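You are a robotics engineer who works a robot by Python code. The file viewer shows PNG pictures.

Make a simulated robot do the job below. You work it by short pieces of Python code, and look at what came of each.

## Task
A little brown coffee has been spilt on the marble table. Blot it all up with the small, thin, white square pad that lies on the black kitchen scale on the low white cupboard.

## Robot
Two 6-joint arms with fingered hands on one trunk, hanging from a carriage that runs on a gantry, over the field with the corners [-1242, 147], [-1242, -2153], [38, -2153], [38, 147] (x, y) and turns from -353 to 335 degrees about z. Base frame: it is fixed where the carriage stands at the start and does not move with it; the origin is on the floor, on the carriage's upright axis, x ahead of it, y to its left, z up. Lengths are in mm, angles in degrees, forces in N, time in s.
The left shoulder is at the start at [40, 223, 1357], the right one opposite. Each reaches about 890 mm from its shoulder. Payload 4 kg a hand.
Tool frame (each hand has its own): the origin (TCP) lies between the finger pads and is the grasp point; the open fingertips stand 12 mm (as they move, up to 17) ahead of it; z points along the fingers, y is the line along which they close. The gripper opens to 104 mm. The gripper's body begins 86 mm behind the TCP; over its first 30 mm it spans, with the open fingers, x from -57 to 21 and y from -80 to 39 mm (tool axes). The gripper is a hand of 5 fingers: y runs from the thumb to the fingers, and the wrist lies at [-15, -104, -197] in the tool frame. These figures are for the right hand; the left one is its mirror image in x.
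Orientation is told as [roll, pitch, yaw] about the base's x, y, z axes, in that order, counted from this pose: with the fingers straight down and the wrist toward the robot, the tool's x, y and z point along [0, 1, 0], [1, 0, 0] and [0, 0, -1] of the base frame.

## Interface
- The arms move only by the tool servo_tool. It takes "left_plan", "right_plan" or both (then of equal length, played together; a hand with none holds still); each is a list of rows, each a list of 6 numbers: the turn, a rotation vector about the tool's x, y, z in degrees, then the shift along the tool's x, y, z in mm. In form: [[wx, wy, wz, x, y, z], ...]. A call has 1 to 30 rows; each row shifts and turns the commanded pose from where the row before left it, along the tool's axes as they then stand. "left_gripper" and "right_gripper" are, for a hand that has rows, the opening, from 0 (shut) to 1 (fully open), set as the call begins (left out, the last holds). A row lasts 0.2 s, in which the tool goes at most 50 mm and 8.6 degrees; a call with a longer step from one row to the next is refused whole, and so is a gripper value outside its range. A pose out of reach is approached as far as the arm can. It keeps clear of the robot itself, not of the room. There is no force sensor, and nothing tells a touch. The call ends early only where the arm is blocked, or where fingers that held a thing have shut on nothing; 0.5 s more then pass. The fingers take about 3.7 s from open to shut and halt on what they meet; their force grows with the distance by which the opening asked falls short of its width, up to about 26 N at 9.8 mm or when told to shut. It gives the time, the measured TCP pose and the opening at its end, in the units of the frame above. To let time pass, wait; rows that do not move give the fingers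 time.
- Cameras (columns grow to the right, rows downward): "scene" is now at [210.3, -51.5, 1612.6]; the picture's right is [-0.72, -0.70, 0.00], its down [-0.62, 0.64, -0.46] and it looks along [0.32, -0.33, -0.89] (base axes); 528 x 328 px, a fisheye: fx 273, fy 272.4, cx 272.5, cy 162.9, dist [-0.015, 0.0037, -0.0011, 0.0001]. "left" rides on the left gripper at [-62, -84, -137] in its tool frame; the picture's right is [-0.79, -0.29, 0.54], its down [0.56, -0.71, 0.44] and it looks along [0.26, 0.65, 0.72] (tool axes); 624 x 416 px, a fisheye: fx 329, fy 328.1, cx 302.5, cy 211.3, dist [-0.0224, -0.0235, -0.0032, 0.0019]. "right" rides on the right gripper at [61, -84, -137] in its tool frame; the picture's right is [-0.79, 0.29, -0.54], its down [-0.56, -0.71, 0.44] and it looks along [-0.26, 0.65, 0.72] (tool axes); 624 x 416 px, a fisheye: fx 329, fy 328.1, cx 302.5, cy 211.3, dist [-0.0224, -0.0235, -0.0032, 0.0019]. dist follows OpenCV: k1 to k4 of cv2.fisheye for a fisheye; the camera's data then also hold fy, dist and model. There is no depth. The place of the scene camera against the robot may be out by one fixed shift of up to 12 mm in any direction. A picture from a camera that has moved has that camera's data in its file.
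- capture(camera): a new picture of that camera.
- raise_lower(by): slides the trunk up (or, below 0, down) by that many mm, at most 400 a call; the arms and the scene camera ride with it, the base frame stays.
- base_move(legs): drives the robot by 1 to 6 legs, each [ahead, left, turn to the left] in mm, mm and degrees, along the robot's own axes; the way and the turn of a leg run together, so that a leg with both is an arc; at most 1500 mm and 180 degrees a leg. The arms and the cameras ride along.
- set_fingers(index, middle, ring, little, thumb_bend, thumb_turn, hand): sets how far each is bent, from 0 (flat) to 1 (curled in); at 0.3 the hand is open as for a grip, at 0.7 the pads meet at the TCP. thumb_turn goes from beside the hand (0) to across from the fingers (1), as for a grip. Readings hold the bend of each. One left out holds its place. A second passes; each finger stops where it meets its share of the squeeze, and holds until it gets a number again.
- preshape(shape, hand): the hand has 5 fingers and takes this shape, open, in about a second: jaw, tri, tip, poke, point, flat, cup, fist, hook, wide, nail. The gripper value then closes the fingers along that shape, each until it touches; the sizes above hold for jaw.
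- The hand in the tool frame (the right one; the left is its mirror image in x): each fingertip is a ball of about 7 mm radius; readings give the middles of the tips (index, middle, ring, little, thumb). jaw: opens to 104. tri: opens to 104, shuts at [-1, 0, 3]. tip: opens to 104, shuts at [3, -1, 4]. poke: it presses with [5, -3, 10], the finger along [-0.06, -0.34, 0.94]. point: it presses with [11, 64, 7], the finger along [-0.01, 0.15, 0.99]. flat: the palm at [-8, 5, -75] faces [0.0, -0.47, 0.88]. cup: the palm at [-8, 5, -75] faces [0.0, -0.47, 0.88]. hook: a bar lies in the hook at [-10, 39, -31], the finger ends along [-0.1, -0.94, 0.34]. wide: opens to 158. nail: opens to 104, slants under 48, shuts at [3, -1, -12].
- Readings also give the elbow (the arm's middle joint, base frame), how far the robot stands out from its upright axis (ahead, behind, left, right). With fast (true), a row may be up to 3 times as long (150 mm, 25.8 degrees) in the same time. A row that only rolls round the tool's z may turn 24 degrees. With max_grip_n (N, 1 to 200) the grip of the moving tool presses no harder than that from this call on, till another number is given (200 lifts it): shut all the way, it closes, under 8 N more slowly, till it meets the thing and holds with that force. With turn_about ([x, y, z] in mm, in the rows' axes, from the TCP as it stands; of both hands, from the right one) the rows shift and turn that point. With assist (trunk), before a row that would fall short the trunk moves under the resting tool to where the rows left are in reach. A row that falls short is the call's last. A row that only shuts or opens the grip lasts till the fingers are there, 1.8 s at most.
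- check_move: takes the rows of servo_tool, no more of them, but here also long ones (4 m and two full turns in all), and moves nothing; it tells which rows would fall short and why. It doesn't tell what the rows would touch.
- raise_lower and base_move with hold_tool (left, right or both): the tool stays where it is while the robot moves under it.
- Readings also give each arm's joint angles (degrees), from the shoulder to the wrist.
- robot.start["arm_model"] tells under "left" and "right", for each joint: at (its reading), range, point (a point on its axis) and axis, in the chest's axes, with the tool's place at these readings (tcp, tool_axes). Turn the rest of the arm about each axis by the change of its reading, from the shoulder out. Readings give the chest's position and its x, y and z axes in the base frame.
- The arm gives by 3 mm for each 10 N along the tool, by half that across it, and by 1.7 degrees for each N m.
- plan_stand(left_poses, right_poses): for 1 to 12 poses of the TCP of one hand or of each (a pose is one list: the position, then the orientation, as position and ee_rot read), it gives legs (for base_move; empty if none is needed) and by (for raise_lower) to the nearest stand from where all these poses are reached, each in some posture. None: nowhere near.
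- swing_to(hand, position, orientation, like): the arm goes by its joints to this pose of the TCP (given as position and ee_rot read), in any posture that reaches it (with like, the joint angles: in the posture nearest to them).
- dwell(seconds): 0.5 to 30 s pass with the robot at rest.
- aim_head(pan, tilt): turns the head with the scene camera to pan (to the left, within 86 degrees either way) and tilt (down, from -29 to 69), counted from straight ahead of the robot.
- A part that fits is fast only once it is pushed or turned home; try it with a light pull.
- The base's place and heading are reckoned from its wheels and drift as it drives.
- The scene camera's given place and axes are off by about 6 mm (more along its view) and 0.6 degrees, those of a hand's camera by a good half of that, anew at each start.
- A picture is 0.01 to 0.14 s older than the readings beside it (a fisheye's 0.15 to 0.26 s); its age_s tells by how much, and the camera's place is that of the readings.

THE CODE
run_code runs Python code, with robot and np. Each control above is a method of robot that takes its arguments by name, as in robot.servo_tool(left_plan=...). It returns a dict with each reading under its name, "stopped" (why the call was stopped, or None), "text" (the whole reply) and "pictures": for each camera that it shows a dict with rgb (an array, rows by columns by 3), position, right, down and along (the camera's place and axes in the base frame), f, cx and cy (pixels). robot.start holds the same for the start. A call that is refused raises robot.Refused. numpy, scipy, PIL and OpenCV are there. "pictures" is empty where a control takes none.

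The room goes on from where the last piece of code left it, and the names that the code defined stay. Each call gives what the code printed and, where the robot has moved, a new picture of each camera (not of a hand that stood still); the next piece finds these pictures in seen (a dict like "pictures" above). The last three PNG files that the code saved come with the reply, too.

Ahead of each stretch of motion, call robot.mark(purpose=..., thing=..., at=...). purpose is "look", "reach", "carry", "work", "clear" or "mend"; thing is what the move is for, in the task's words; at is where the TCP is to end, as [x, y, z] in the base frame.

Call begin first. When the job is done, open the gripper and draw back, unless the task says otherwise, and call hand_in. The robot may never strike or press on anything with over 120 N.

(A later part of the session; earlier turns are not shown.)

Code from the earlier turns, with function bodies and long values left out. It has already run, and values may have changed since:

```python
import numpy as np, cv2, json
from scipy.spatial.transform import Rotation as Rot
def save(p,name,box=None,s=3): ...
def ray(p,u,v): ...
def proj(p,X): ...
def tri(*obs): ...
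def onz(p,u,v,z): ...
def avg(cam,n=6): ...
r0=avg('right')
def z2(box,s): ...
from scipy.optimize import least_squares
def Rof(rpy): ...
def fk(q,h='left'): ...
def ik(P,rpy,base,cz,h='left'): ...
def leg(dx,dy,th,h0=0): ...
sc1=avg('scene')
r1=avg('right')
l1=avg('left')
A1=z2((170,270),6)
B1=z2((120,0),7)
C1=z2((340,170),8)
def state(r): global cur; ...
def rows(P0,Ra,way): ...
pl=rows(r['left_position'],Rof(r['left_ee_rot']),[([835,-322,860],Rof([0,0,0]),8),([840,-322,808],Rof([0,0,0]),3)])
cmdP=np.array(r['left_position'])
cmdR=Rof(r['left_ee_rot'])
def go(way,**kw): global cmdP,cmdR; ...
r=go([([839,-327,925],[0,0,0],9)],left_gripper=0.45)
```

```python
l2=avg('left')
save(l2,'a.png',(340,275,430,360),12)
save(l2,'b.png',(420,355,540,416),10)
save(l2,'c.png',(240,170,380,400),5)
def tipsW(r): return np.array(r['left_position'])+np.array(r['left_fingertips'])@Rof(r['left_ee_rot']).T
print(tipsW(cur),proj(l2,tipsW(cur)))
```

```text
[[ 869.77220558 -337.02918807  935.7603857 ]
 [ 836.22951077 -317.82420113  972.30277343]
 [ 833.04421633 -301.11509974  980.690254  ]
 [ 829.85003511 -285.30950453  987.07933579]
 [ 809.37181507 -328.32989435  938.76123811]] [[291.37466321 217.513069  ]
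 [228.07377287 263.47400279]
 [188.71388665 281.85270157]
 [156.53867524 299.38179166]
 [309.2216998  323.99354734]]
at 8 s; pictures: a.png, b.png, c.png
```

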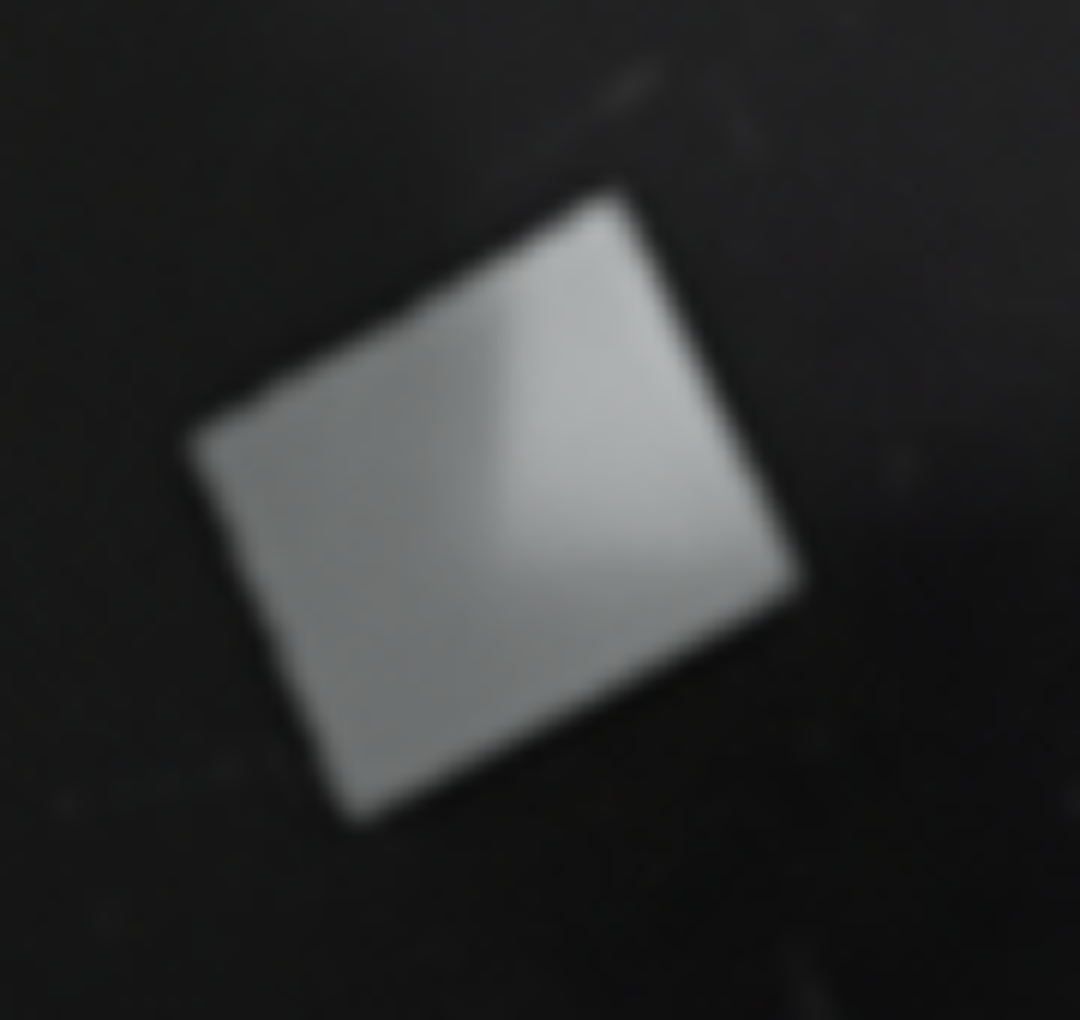

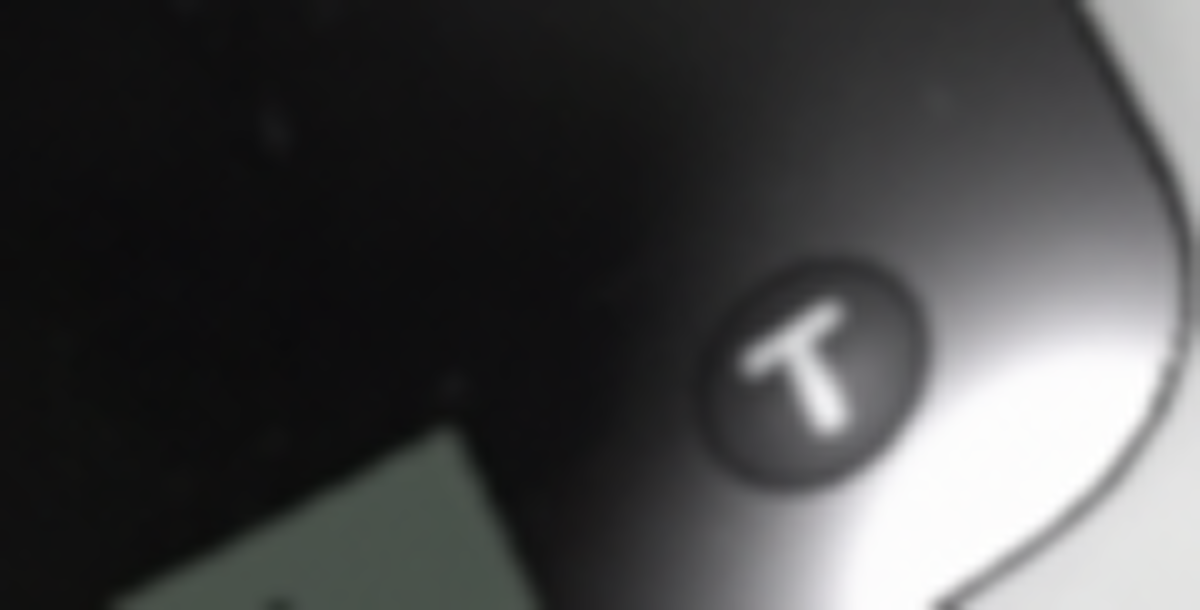

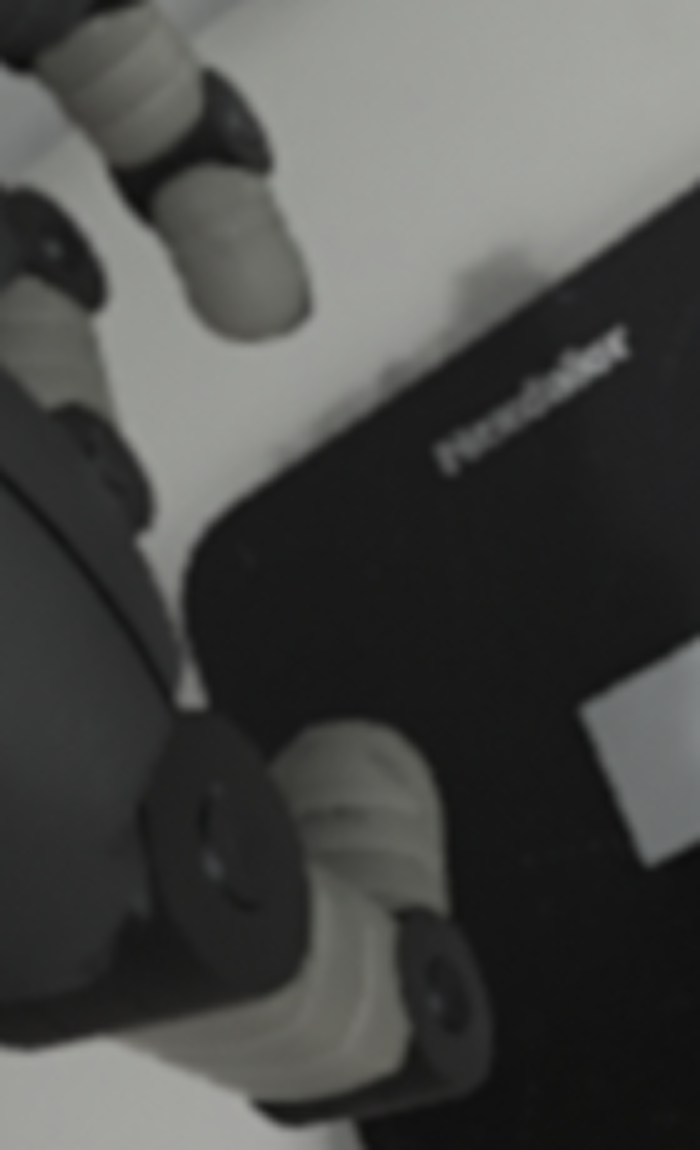

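```python
A2=z2((340,275),12);B2=z2((420,355),10);C2=z2((240,170),5)
c2={'BL':A2(180,438),'BR':A2(617,181),'FR':A2(808,586),'FL':A2(351,836)}
print('BL',tri((l1,*A1(382,590)),(l2,*c2['BL'])),'FL',tri((l1,*A1(515,667)),(l2,*c2['FL'])),'T',tri((l1,*A1(1120,405)),(l2,*B2(808,372))))
for z in (812,815,818): print(z,[onz(l2,*v,z) for v in c2.values()])
```

```text
BL (array([ 851. , -313. ,  819.2]), [1.4, 1.4]) FL (array([ 820.8, -311.7,  815.6]), [1.1, 1.1]) T (array([ 735.4, -385.3,  813.7]), [0.5, 0.5])
812 [array([ 854. , -309.2,  812. ]), array([ 854.1, -345. ,  812. ]), array([ 822. , -344.4,  812. ]), array([ 821.9, -309.3,  812. ])]
815 [array([ 852.9, -310.2,  815. ]), array([ 853. , -345.5,  815. ]), array([ 821.2, -345. ,  815. ]), array([ 821.1, -310.3,  815. ])]
818 [array([ 851.7, -311.1,  818. ]), array([ 851.8, -346. ,  818. ]), array([ 820.4, -345.5,  818. ]), array([ 820.4, -311.3,  818. ])]
at 8 s; pictures: none, as the robot has not moved
```

```python
robot.mark(purpose='reach',thing='white square pad',at=[839,-327,833])
r=robot.raise_lower(by=-92);state(r);cmdP[2]-=92
l3=avg('left')
save(l3,'a.png',(260,200,390,350),8)
```

```text
t 9.7 stop None pos [840.1, -326.3, 833.4] rot [0.1, 0.1, 0.0] w 46.8 
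 tips [[-9.5, 29.8, -10.7], [9.7, -3.9, -47.1], [26.4, -7.1, -55.5], [42.2, -10.3, -61.9], [-0.7, -30.6, -13.4]] bend [0.61, 0.93, 0.95, 0.96, 0.39, 1.0] 
 q [35.5, 23.7, 0.0, 54.1, -3.4, -62.1, 39.8] chest [9.4, -249.8, 1264.5]
at 10 s; pictures: scene, right, left, a.png
```

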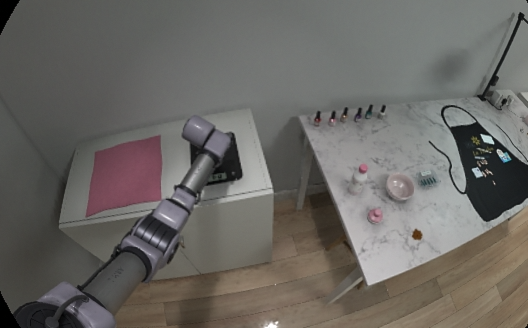

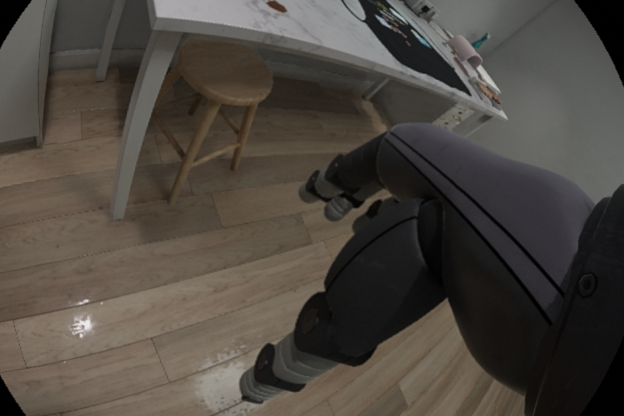

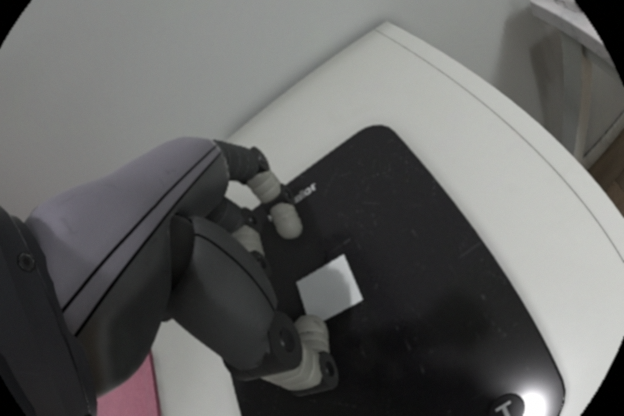

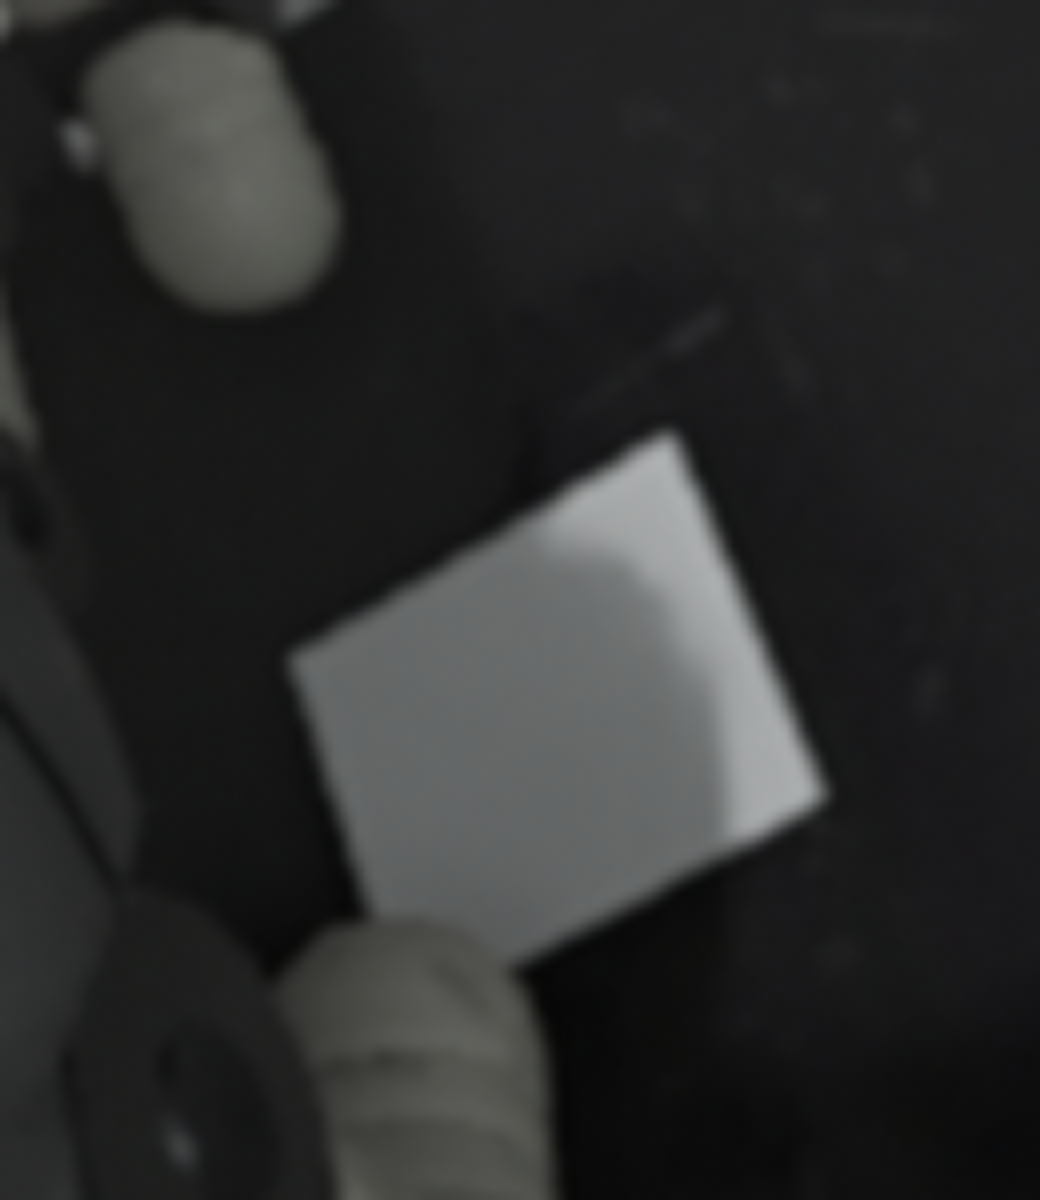

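```python
A3=z2((260,200),8)
c3={'BL':A3(283,655),'BR':A3(673,424),'FR':A3(833,798)}
for k in c3: print(k,tri((l2,*c2[k]),(l3,*c3[k])))
print('scratch',tri((l2,*A2(632,88)),(l3,*A3(697,333))))
for z in (812,815,818): print(z,[onz(l3,*v,z) for v in c3.values()])
print(tipsW(cur)[[0,4]])
l3b=avg('left',16)
im=np.clip(l3b['rgb']*1.4,0,255)
save(im,'a.png',(320,270,375,325),18)
g=l3b['rgb'].mean(2)
np.set_printoptions(linewidth=200,suppress=True)
print(g[298:318,345].round(0),g[294:312,356].round(0),g[262:278,320].round(0),g[250:268,338].round(0),g[280,346:362].round(0),sep='\n')
sc3=avg('scene');save(sc3,'b.png',(180,110,260,200),10)
```

```text
BL (array([ 854.2, -309.2,  811.7]), [0.1, 0.1])
BR (array([ 856.1, -344.1,  807. ]), [0.0, 0.0])
FR (array([ 823.3, -343.3,  806.7]), [0.2, 0.2])
scratch (array([ 861.8, -348.3,  806.8]), [0.4, 0.4])
812 [array([ 854.1, -309.5,  812. ]), array([ 853. , -345.4,  812. ]), array([ 821. , -344.7,  812. ])]
815 [array([ 852.3, -311. ,  815. ]), array([ 851.2, -346.2,  815. ]), array([ 819.8, -345.5,  815. ])]
818 [array([ 850.4, -312.5,  818. ]), array([ 849.3, -347. ,  818. ]), array([ 818.5, -346.3,  818. ])]
[[ 869.91860066 -335.81866054  844.03137603]
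 [ 809.52343184 -327.02338633  846.8521445 ]]
[108. 108. 107. 107. 107. 107. 107. 107. 107. 103.  86.  59.  30.  13.  11.  12.  13.  13.  13.  14.]
[170. 170. 170. 170. 170. 170. 171. 167. 148. 113.  68.  32.  22.  23.  25.  25.  25.  26.]
[ 23.  22.  20.  19.  28.  53.  82. 101. 109. 109. 108. 107. 107. 108. 107. 107.]
[ 27.  27.  28.  26.  27.  45.  81. 120. 152. 169. 172. 171. 169. 168. 167. 167. 165. 163.]
[151. 156. 159. 163. 165. 168. 169. 161. 135.  88.  42.  22.  22.  25.  25.  25.]
at 10 s; pictures: a.png, b.png
```

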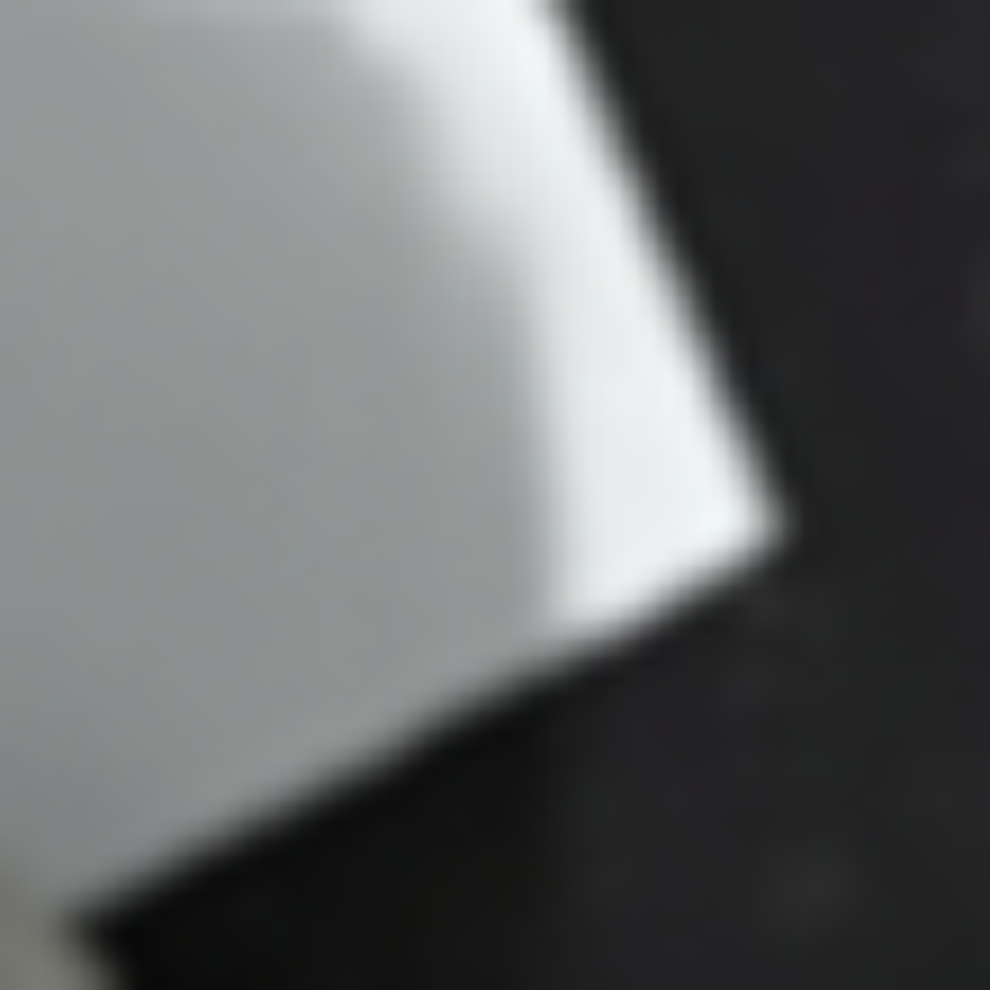

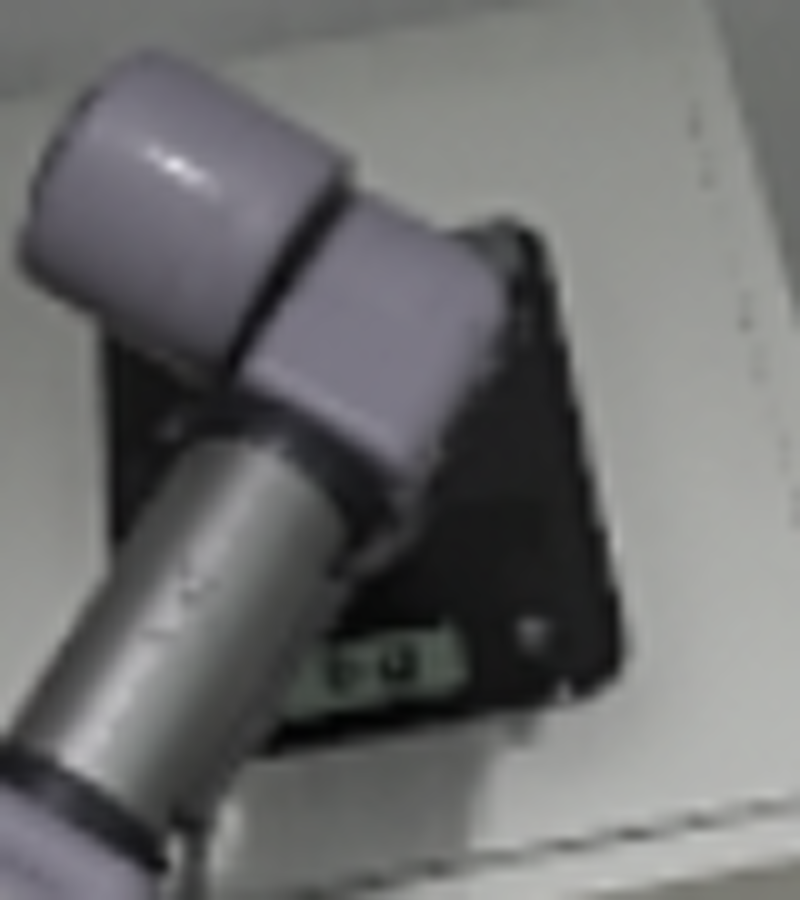

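```python
def ortho(p,c,z,half,res):
    n=int(2*half/res);i,j=np.mgrid[0:n,0:n]
    X=np.stack([c[0]+half-(i+.5)*res,c[1]+half-(j+.5)*res,np.full(i.shape,z)],-1)
    uv=proj(p,X).astype(np.float32)
    return cv2.remap(np.float32(p['rgb']),uv[...,0],uv[...,1],cv2.INTER_CUBIC).clip(0,255)
ims=[ortho(l2,(838,-328),812,40,0.16),ortho(l3b,(838,-328),812,40,0.16),ortho(r0,(845,-330),815,40,0.16)]
save(np.clip(255*(np.hstack(ims)/200)**0.7,0,255),'a.png',s=1)
for im,th in zip(ims,(70,65,105)):
    m=(im.mean(2)>th).astype(np.uint8);n,lab=cv2.connectedComponents(m);m=lab==lab[250,250]
    print([m[:,j].sum()*.16 for j in (180,220,250,280,320)],[m[i].sum()*.16 for i in (180,220,250,280,320)])
ims=[ortho(l2,(820,-340),812,110,0.3),ortho(l3b,(820,-340),812,110,0.3)]
save(np.clip(255*(np.hstack(ims)/120)**0.7,0,255),'b.png',s=1)
l3s=dict(l3b);
for k in ('right','down','along'): l3s[k]=l2[k]
l3s['position']=l2['position']-[0,0,92]
for k in c3: print(k,tri((l2,*c2[k]),(l3s,*c3[k])))
print('scratch',tri((l2,*A2(632,88)),(l3s,*A3(697,333))))
```

```text
[np.float64(31.04), np.float64(31.04), np.float64(31.04), np.float64(31.52), np.float64(31.84)] [np.float64(35.04), np.float64(35.04), np.float64(34.88), np.float64(34.88), np.float64(34.88)]
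[np.float64(41.6), np.float64(31.36), np.float64(31.52), np.float64(31.52), np.float64(32.32)] [np.float64(35.36), np.float64(35.52), np.float64(35.36), np.float64(35.36), np.float64(41.12)]
[np.float64(32.0), np.float64(31.68), np.float64(31.52), np.float64(31.84), np.float64(32.0)] [np.float64(33.6), np.float64(34.4), np.float64(34.24), np.float64(34.24), np.float64(34.56)]
BL (array([ 856.3, -308.3,  807.3]), [0.8, 0.8])
BR (array([ 857.3, -344.1,  804.5]), [0.5, 0.5])
FR (array([ 824.3, -343.4,  804.3]), [0.5, 0.5])
scratch (array([ 862.9, -348.4,  804.4]), [0.9, 0.9])
at 10 s; pictures: a.png, b.png
```

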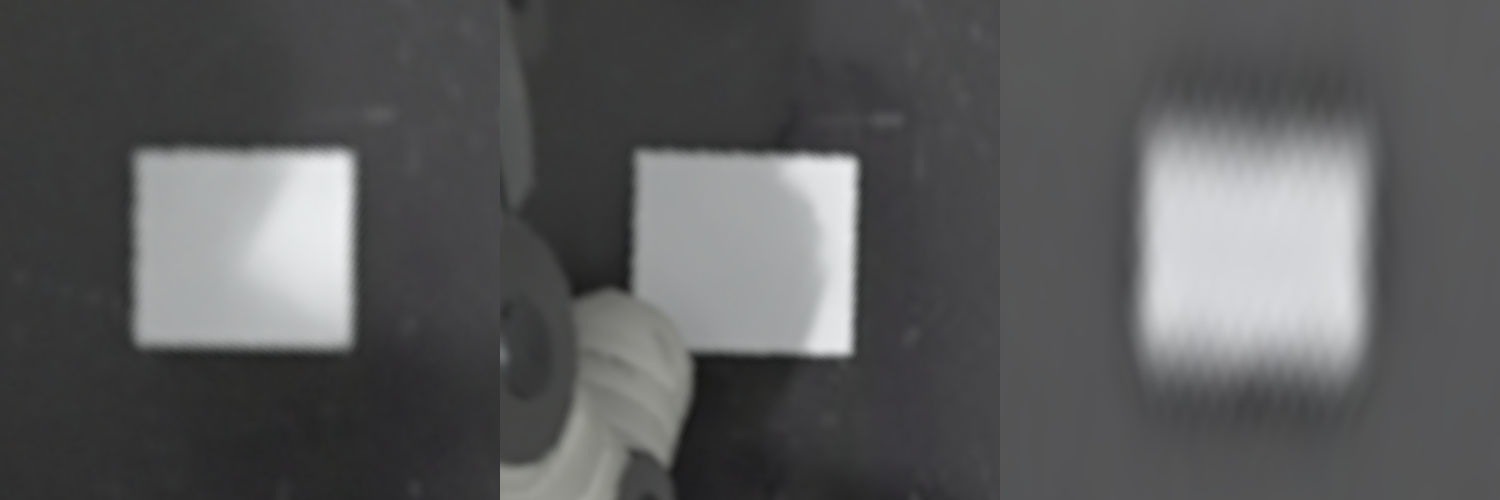

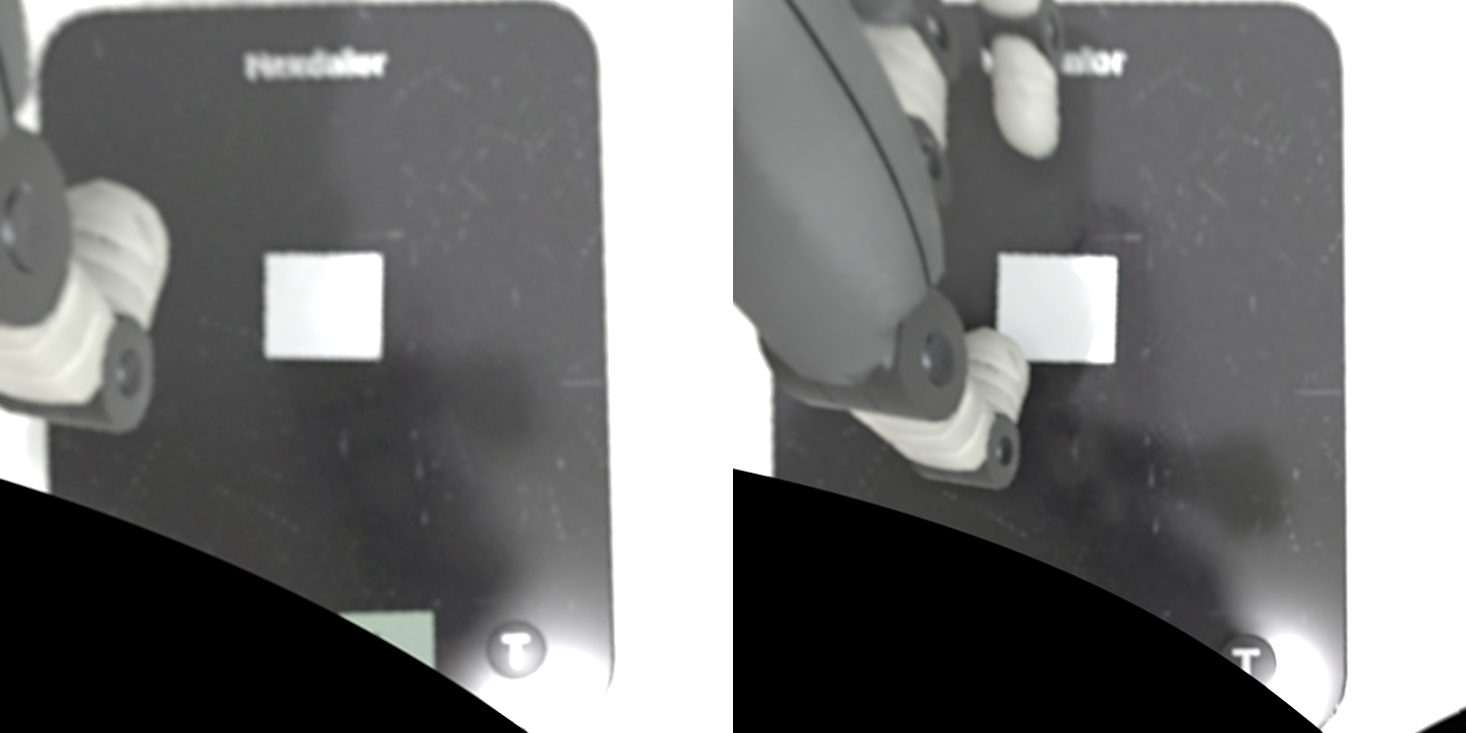

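```python
def unortho(p,c,z,half,res,u,v): return proj(p,[c[0]+half-(v+.5)*res,c[1]+half-(u+.5)*res,z])
o2,o3=[i.mean(2).astype(np.float32) for i in ims]
guess=[((394,234),(1132,237)),((516,650),(1246,661)),((375,65),(1115,62)),((515,297),(1253,303)),((561,463),(1295,474)),((421,468),(1155,476)),((424,518),(1154,526)),((344,443),(1076,449)),((264,253),(999,254)),((383,253),(1118,256)),((383,359),(1115,364)),((585,18),(1328,20)),((412,345),(1148,352))]
M=[]
for (a,b),(c,d) in guess:
    c-=733;w=12
    T=o2[b-w:b+w+1,a-w:a+w+1];I=o3[d-w-4:d+w+5,c-w-4:c+w+5]
    res=cv2.matchTemplate(cv2.resize(I,None,fx=4,fy=4),cv2.resize(T,None,fx=4,fy=4),cv2.TM_CCOEFF_NORMED)
    _,mx,_,loc=cv2.minMaxLoc(res);cc,dd=c-4+loc[0]/4,d-4+loc[1]/4
    print((a,b),(cc,dd),round(mx,2))
    if mx>.75: M.append((unortho(l2,(820,-340),812,110,.3,a,b),unortho(l3b,(820,-340),812,110,.3,cc,dd)))
def pert(p,x):
    q=dict(p);R=Rot.from_rotvec(np.radians(x[:3]))
    for k in ('right','down','along'): q[k]=R.apply(p[k])
    q['position']=p['position']+x[3:6];return q
def onz_(p,u,v,z):
    o,d=ray(p,u,v); return o+d*(z-o[2])/d[2]
def f(x):
    a=pert(l2,x[:6]);b=pert(l3b,x[6:12])
    return np.r_[np.concatenate([(proj(b,onz_(a,*m[0],x[12]))-m[1])/.3 for m in M]),x[:3]/.5,x[3:6]/.7,x[6:9]/.5,x[9:12]/.7]
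s=least_squares(f,np.r_[np.zeros(12),812],loss='soft_l1');print(s.x.round(2),s.fun.round(1),np.sqrt(np.linalg.inv(s.jac.T@s.jac)[12,12]))
print(l2['position'],l3b['position'])
```

```text
(394, 234) (398.75, 237.0) 0.96
(516, 650) (513.75, 661.5) 0.7
(375, 65) (381.5, 63.5) 0.98
(515, 297) (519.5, 303.5) 0.97
(561, 463) (563.5, 473.25) 0.91
(421, 468) (420.25, 476.5) 0.95
(424, 518) (422.5, 525.75) 0.92
(344, 443) (342.5, 450.0) 0.88
(264, 253) (264.25, 253.25) 0.99
(383, 253) (385.0, 255.75) 0.99
(383, 359) (383.0, 363.25) 0.99
(585, 18) (596.25, 22.0) 1.0
(412, 345) (412.75, 352.25) 0.58
[ -0.04   0.73  -0.52  -0.48  -0.12   0.    -0.19   0.17   0.54   0.48   0.12  -0.   821.69] [-2.1  0.8  0.5  1.2  0.1 -0.5  0.1  0.2 -0.6 -1.3  0.6  2.2 -1.8 -1.7 -0.1  0.2  1.1 -0.6  1.3  0.2 -0.3 -0.2 -0.1  1.5 -1.  -0.7 -0.2  0.  -0.4  0.3  1.1  0.7  0.2 -0. ] 2.7108023726186117
[ 756.3 -389.4 1061.7] [ 754.9 -388.7  971.9]
at 10 s; pictures: none, as the robot has not moved
```

```python
robot.mark(purpose='reach',thing='white square pad',at=[839,-327,836])
r=robot.preshape(shape='tip',hand='left');state(r)
r=go([([839,-327,839],[0,0,0],3),([839,-327,839],[0,0,0],8),([839,-327,836],[0,0,0],4)],left_gripper=0.15)
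l4=avg('left');sc4=avg('scene')
print(tipsW(cur)[[0,4]],proj(l4,tipsW(cur))[[0,4]])
save(np.clip(l4['rgb']*1.5,0,255),'a.png',(270,210,400,350),8)
save(np.hstack([sc3['rgb'][165:190,205:240],sc4['rgb'][165:190,205:240]]),'b.png',s=14)
```

```text
t 10.6 stop None pos [840.7, -327.2, 833.2] rot [0.0, 0.2, 0.0] w 95.6 
 tips [[-10.6, 56.0, 3.7], [9.7, -3.9, -47.1], [26.4, -7.1, -55.5], [42.2, -10.3, -61.9], [-0.2, -57.1, 2.4]] bend [0.32, 0.93, 0.95, 0.96, 0.33, 0.98] 
 q [35.5, 23.7, 0.0, 54.0, -3.4, -62.1, 39.8] chest [9.2, -249.9, 1264.4]
t 14.2 stop None pos [840.2, -326.5, 836.5] rot [0.0, 0.2, 0.0] w 15.8 
 tips [[-7.5, 14.1, 3.5], [9.7, -3.9, -47.1], [26.4, -7.1, -55.5], [42.2, -10.3, -61.9], [0.2, -15.9, 3.9]] bend [0.65, 0.93, 0.95, 0.96, 0.64, 1.0] 
 q [35.4, 23.9, 0.0, 54.6, -3.2, -62.5, 39.7] chest [9.2, -249.9, 1264.4]
[[ 854.28769682 -334.          832.95080314]
 [ 824.28648333 -326.3         832.65552512]] [[310.14977092 249.88800657]
 [316.13764378 303.31050081]]
at 14 s; pictures: scene, left, a.png, b.png
```

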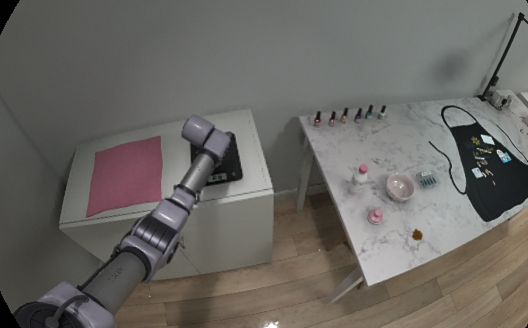

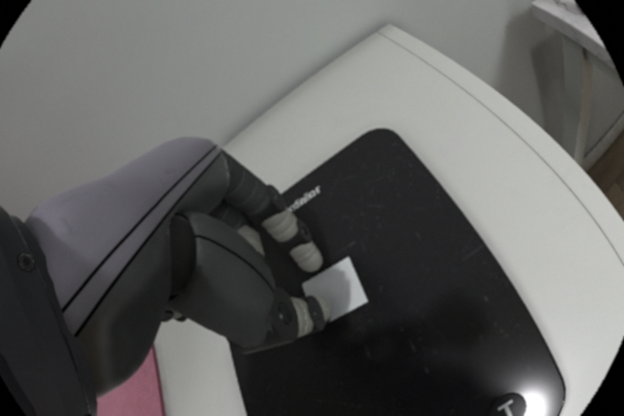

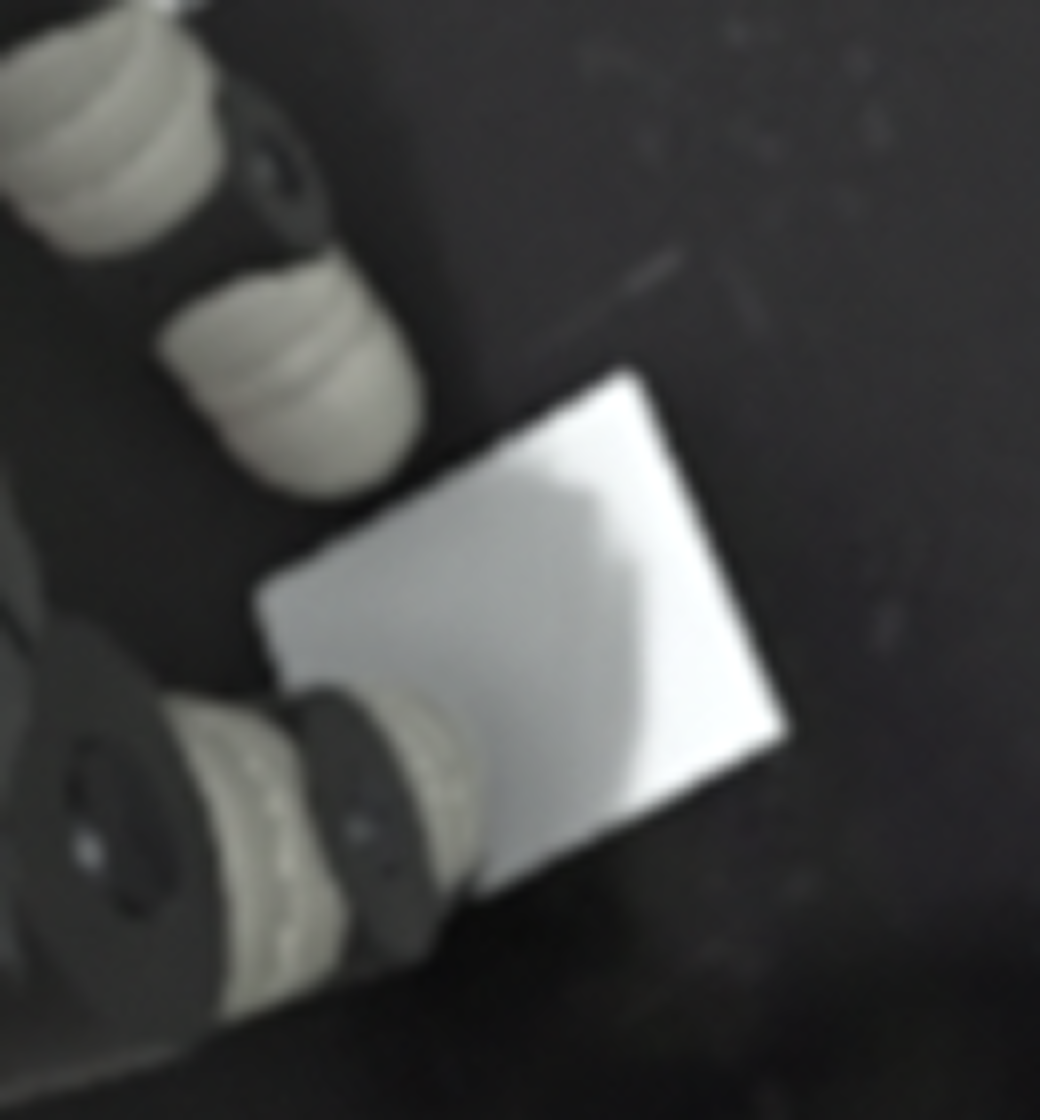

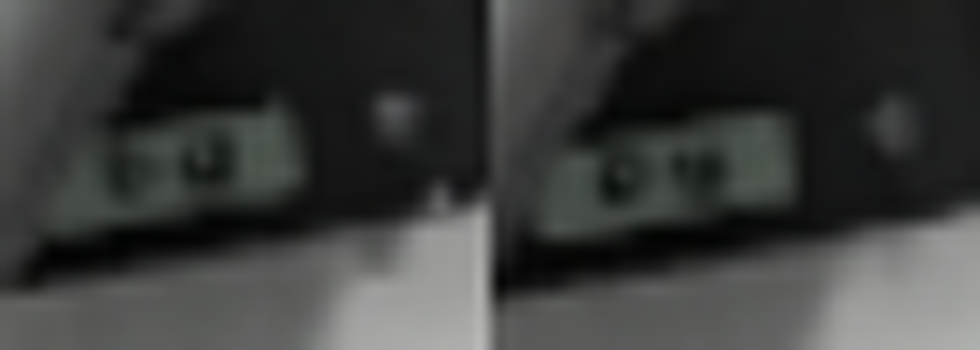

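```python
A4=z2((270,210),8);off=np.array([0.6,6.7])
c4={'BL':A4(249,594),'BR':A4(632,363),'FR':A4(794,733)}
for z in (812,816,820):
    P=[onz(l4,*(np.array(v)-off),z) for v in c4.values()];print(z,P,(P[0]+P[2])/2)
print(tipsW(cur)[[0,4]].mean(0), l4['position'], np.array(cur['left_position'])+Rof(cur['left_ee_rot'])@[-62,-84,-137])
```

```text
812 [array([ 855.9, -313. ,  812. ]), array([ 855. , -348.4,  812. ]), array([ 822.8, -347.7,  812. ])] [ 839.35 -330.35  812.  ]
816 [array([ 853.4, -314.9,  816. ]), array([ 852.5, -349.4,  816. ]), array([ 821.1, -348.7,  816. ])] [ 837.25 -331.8   816.  ]
820 [array([ 850.9, -316.8,  820. ]), array([ 850. , -350.4,  820. ]), array([ 819.5, -349.7,  820. ])] [ 835.2  -333.25  820.  ]
[ 839.28709007 -330.15        832.80316413] [ 754.8 -388.8  973.5] [ 756.678731   -388.5         973.79238007]
at 14 s; pictures: none, as the robot has not moved
```

```python
robot.mark(purpose='reach',thing='white square pad',at=[837.5,-328,826])
r=go([([837.5,-328.2,829],[0,0,0],2),([837.5,-328.2,826],[0,0,0],2)])
def peek():
    global lp,sp
    lp=avg('left');sp=avg('scene')
    save(np.clip(lp['rgb']*1.4,0,255),'a.png',(260,205,390,345),7)
    save(np.hstack([sc4['rgb'][165:190,205:240],sp['rgb'][165:190,205:240]]),'b.png',s=14)
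peek()
```

```text
t 15.5 stop None pos [838.0, -327.1, 830.7] rot [0.0, 0.2, 0.0] w 17.3 
 tips [[-7.5, 14.1, 3.5], [9.7, -3.9, -47.1], [26.4, -7.1, -55.5], [42.2, -10.3, -61.9], [0.2, -15.9, 3.9]] bend [0.65, 0.93, 0.95, 0.96, 0.64, 1.0] 
 q [35.3, 23.5, 0.0, 53.7, -3.5, -61.5, 40.0] chest [9.6, -249.9, 1264.5]
at 15 s; pictures: scene, left, a.png, b.png
```

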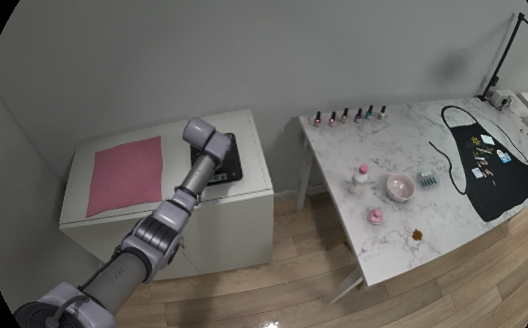

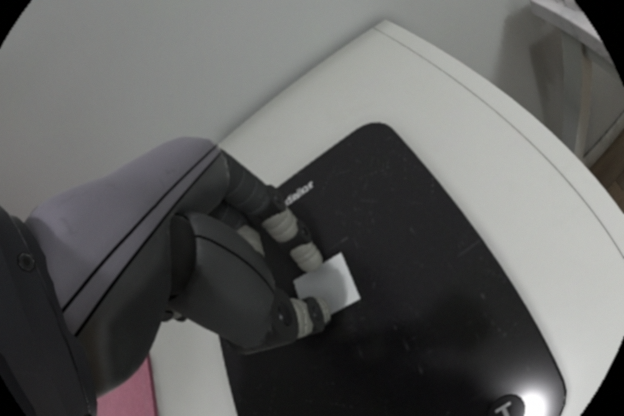

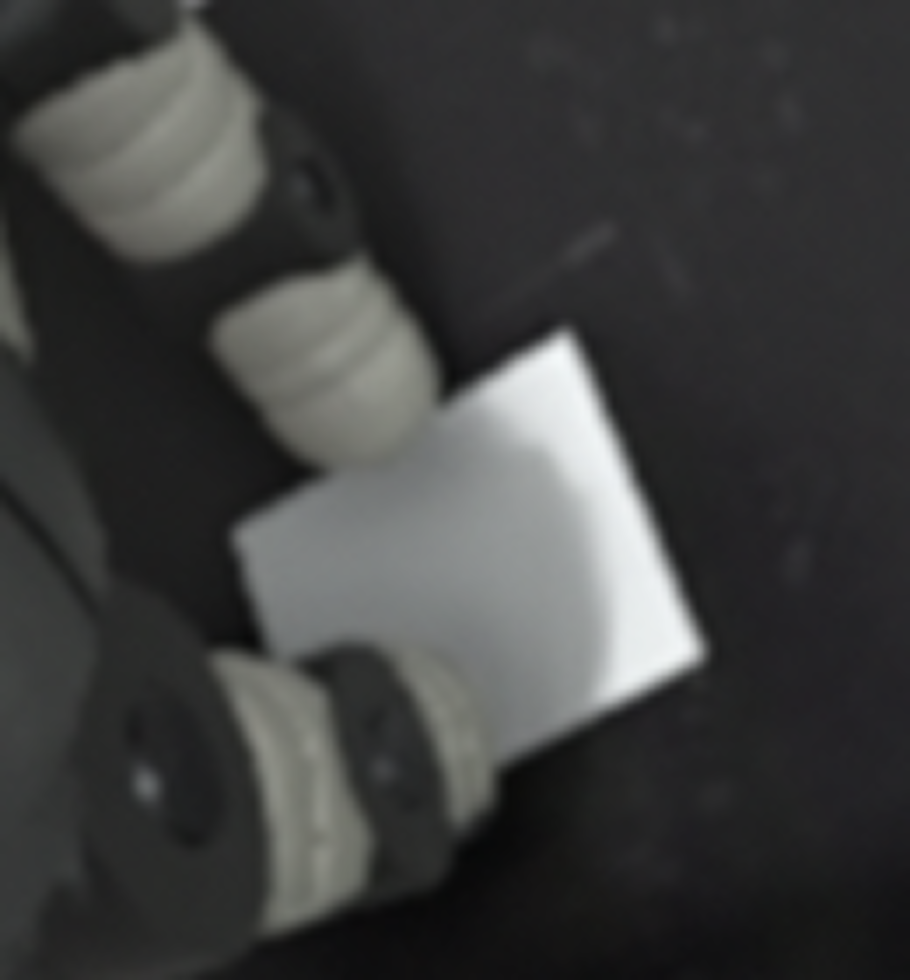

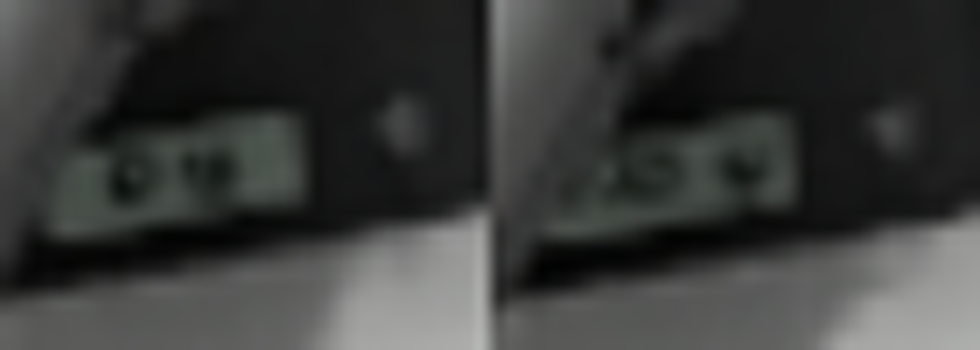

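```python
robot.mark(purpose='reach',thing='white square pad',at=[837.5,-328,828])
r=go([([837.5,-328.2,827.5],[0,0,0],2),([837.5,-328.2,828],[0,0,0],5)],left_gripper=0.0)
peek()
```

```text
t 18.0 stop None pos [838.7, -327.3, 827.2] rot [0.0, 0.2, 0.0] w 0.3 
 tips [[-5.2, -7.1, -0.5], [10.1, -1.2, -55.0], [26.7, -5.2, -64.5], [42.0, -7.9, -68.9], [5.8, 3.5, -0.9]] bend [0.74, 0.98, 1.0, 1.0, 0.71, 1.0] 
 q [35.4, 23.4, 0.0, 53.4, -3.7, -61.3, 40.1] chest [9.2, -249.9, 1264.4]
at 18 s; pictures: scene, left, a.png, b.png
```

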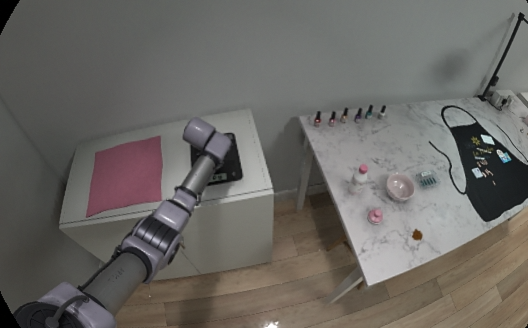

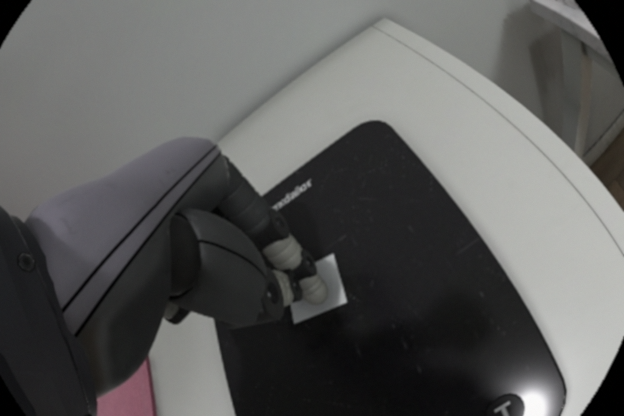

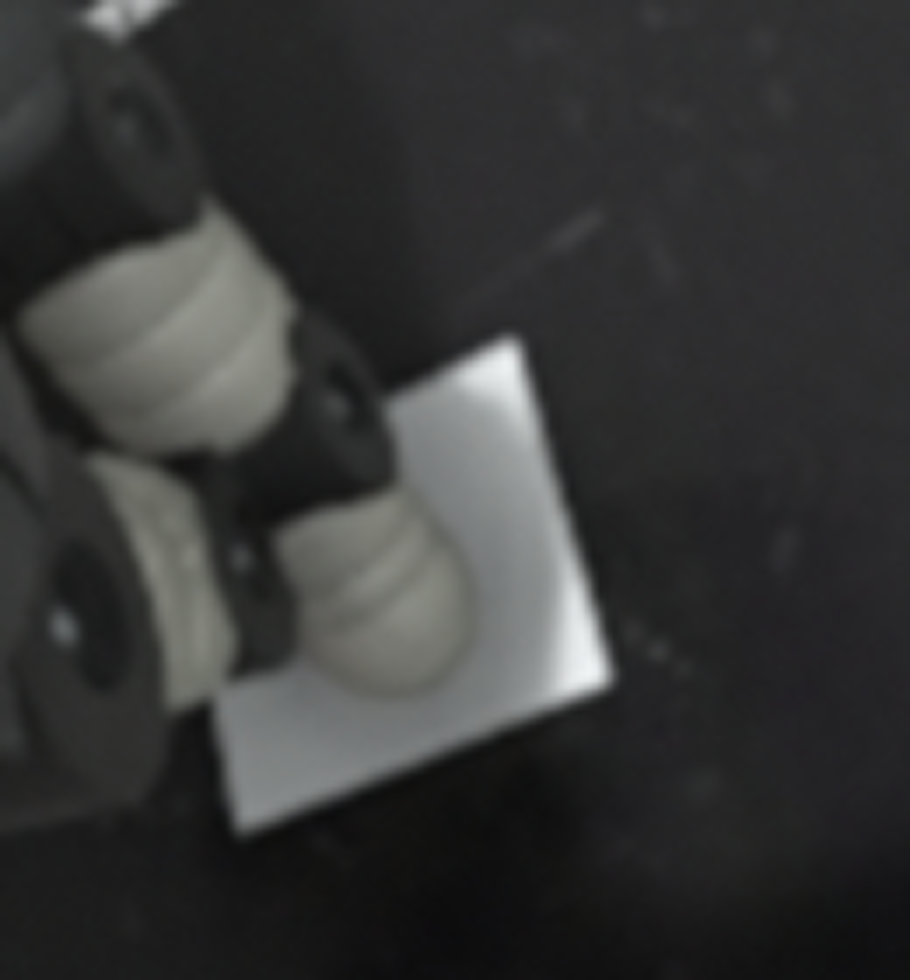

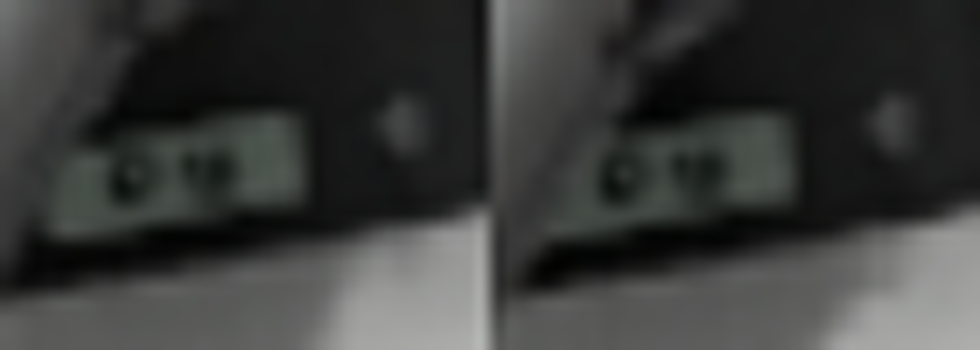

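```python
A5=z2((260,205),7);l5=lp
c5={'BR':A5(517,331),'FR':A5(620,684),'FL':A5(237,840)}
for z in (818,820):
    P=[onz(l5,*(np.array(v)-off),z) for v in c5.values()];print(z,P,(P[0]+P[2])/2)
    e=P[0]-P[1];g=P[2]-P[1];print(np.linalg.norm(e),np.degrees(np.arctan2(e[1],e[0])),np.linalg.norm(g),np.degrees(np.arctan2(g[1],g[0]))-90)
print(l5['position'], np.array(cur['left_position'])+Rof(cur['left_ee_rot'])@[-62,-84,-137])
save(np.clip(1.4*ortho(l5,(835,-328),820,40,0.12),0,255),'a.png',s=1)
```

```text
818 [array([ 851.7, -345.9,  818. ]), array([ 820.8, -342.2,  818. ]), array([ 825.3, -308.3,  818. ])] [ 838.5 -327.1  818. ]
31.120732639190962 -6.828149681577063 34.19736831979909 -7.561428427666968
820 [array([ 850.4, -346.5,  820. ]), array([ 819.9, -342.8,  820. ]), array([ 824.4, -309.4,  820. ])] [ 837.4  -327.95  820.  ]
30.723606559126484 -6.916837202186315 33.701780368401934 -7.673284585205977
[ 753.8 -389.4  965. ] [ 755.178731   -389.3         964.49238007]
at 18 s; pictures: a.png
```

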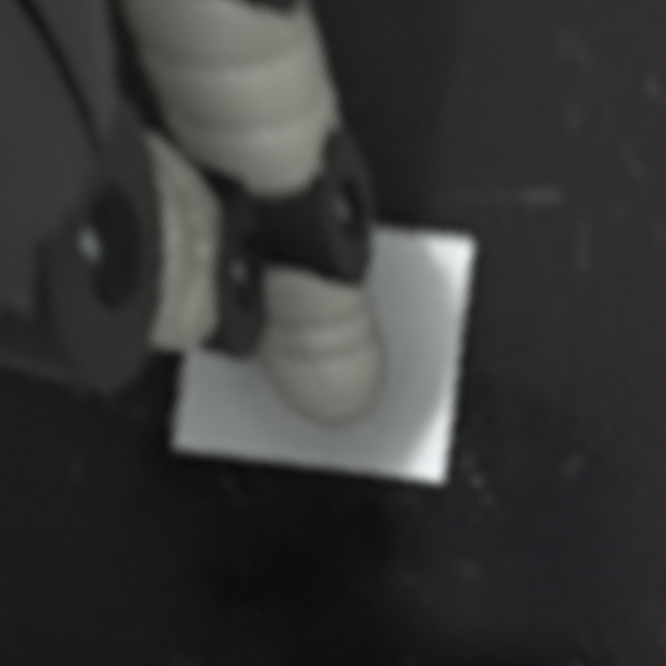

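```python
robot.mark(purpose='mend',thing='white square pad',at=[837.5,-324,823])
r=go([([837.5,-326,841],[0,0,0],2)])
r=robot.preshape(shape='nail',hand='left');state(r)
r=go([([837.5,-324,840],[0,0,-1],9),([837.5,-324,823],[0,0,-1.5],4)],left_gripper=0.40)
peek();print(tipsW(cur)[[0,4]],proj(lp,tipsW(cur))[[0,4]])
```

```text
t 18.9 stop None pos [837.9, -325.4, 840.6] rot [0.0, 0.2, 0.0] w 0.3 
 tips [[-5.4, -5.6, 0.5], [10.1, -4.4, -54.1], [26.9, -6.0, -60.9], [42.0, -7.3, -67.1], [5.6, 2.8, 0.5]] bend [0.73, 0.97, 0.99, 1.0, 0.71, 1.0] 
 q [35.0, 24.1, 0.0, 56.3, -2.8, -63.8, 39.6] chest [9.3, -249.9, 1264.4]
t 19.8 stop None pos [838.0, -325.3, 840.7] rot [0.0, 0.2, 0.0] w 94.5 
 tips [[-11.1, 54.9, 3.7], [10.1, -3.3, -47.5], [25.7, -7.0, -55.3], [41.8, -9.8, -61.4], [4.3, -56.5, 0.1]] bend [0.32, 0.93, 0.95, 0.97, 0.36, 1.0] 
 q [35.0, 24.1, 0.0, 56.2, -2.9, -63.8, 39.6] chest [9.2, -249.9, 1264.4]
t 22.9 stop None pos [839.1, -324.5, 824.0] rot [-0.1, 0.3, -1.6] w 42.4 
 tips [[-8.8, 27.1, -11.4], [10.1, -3.3, -47.5], [25.7, -7.0, -55.3], [41.8, -9.8, -61.4], [-0.7, -28.7, -13.9]] bend [0.63, 0.93, 0.95, 0.96, 0.4, 1.0] 
 q [34.6, 23.9, 0.0, 53.7, -2.3, -60.2, 38.4] chest [9.2, -250.0, 1264.5]
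[[ 866.0036553  -334.03500155  835.27329043]
 [ 810.46547303 -324.37616767  838.05128217]] [[288.95635965 218.07622315]
 [304.64745855 315.26395652]]
at 23 s; pictures: scene, left, a.png, b.png
```

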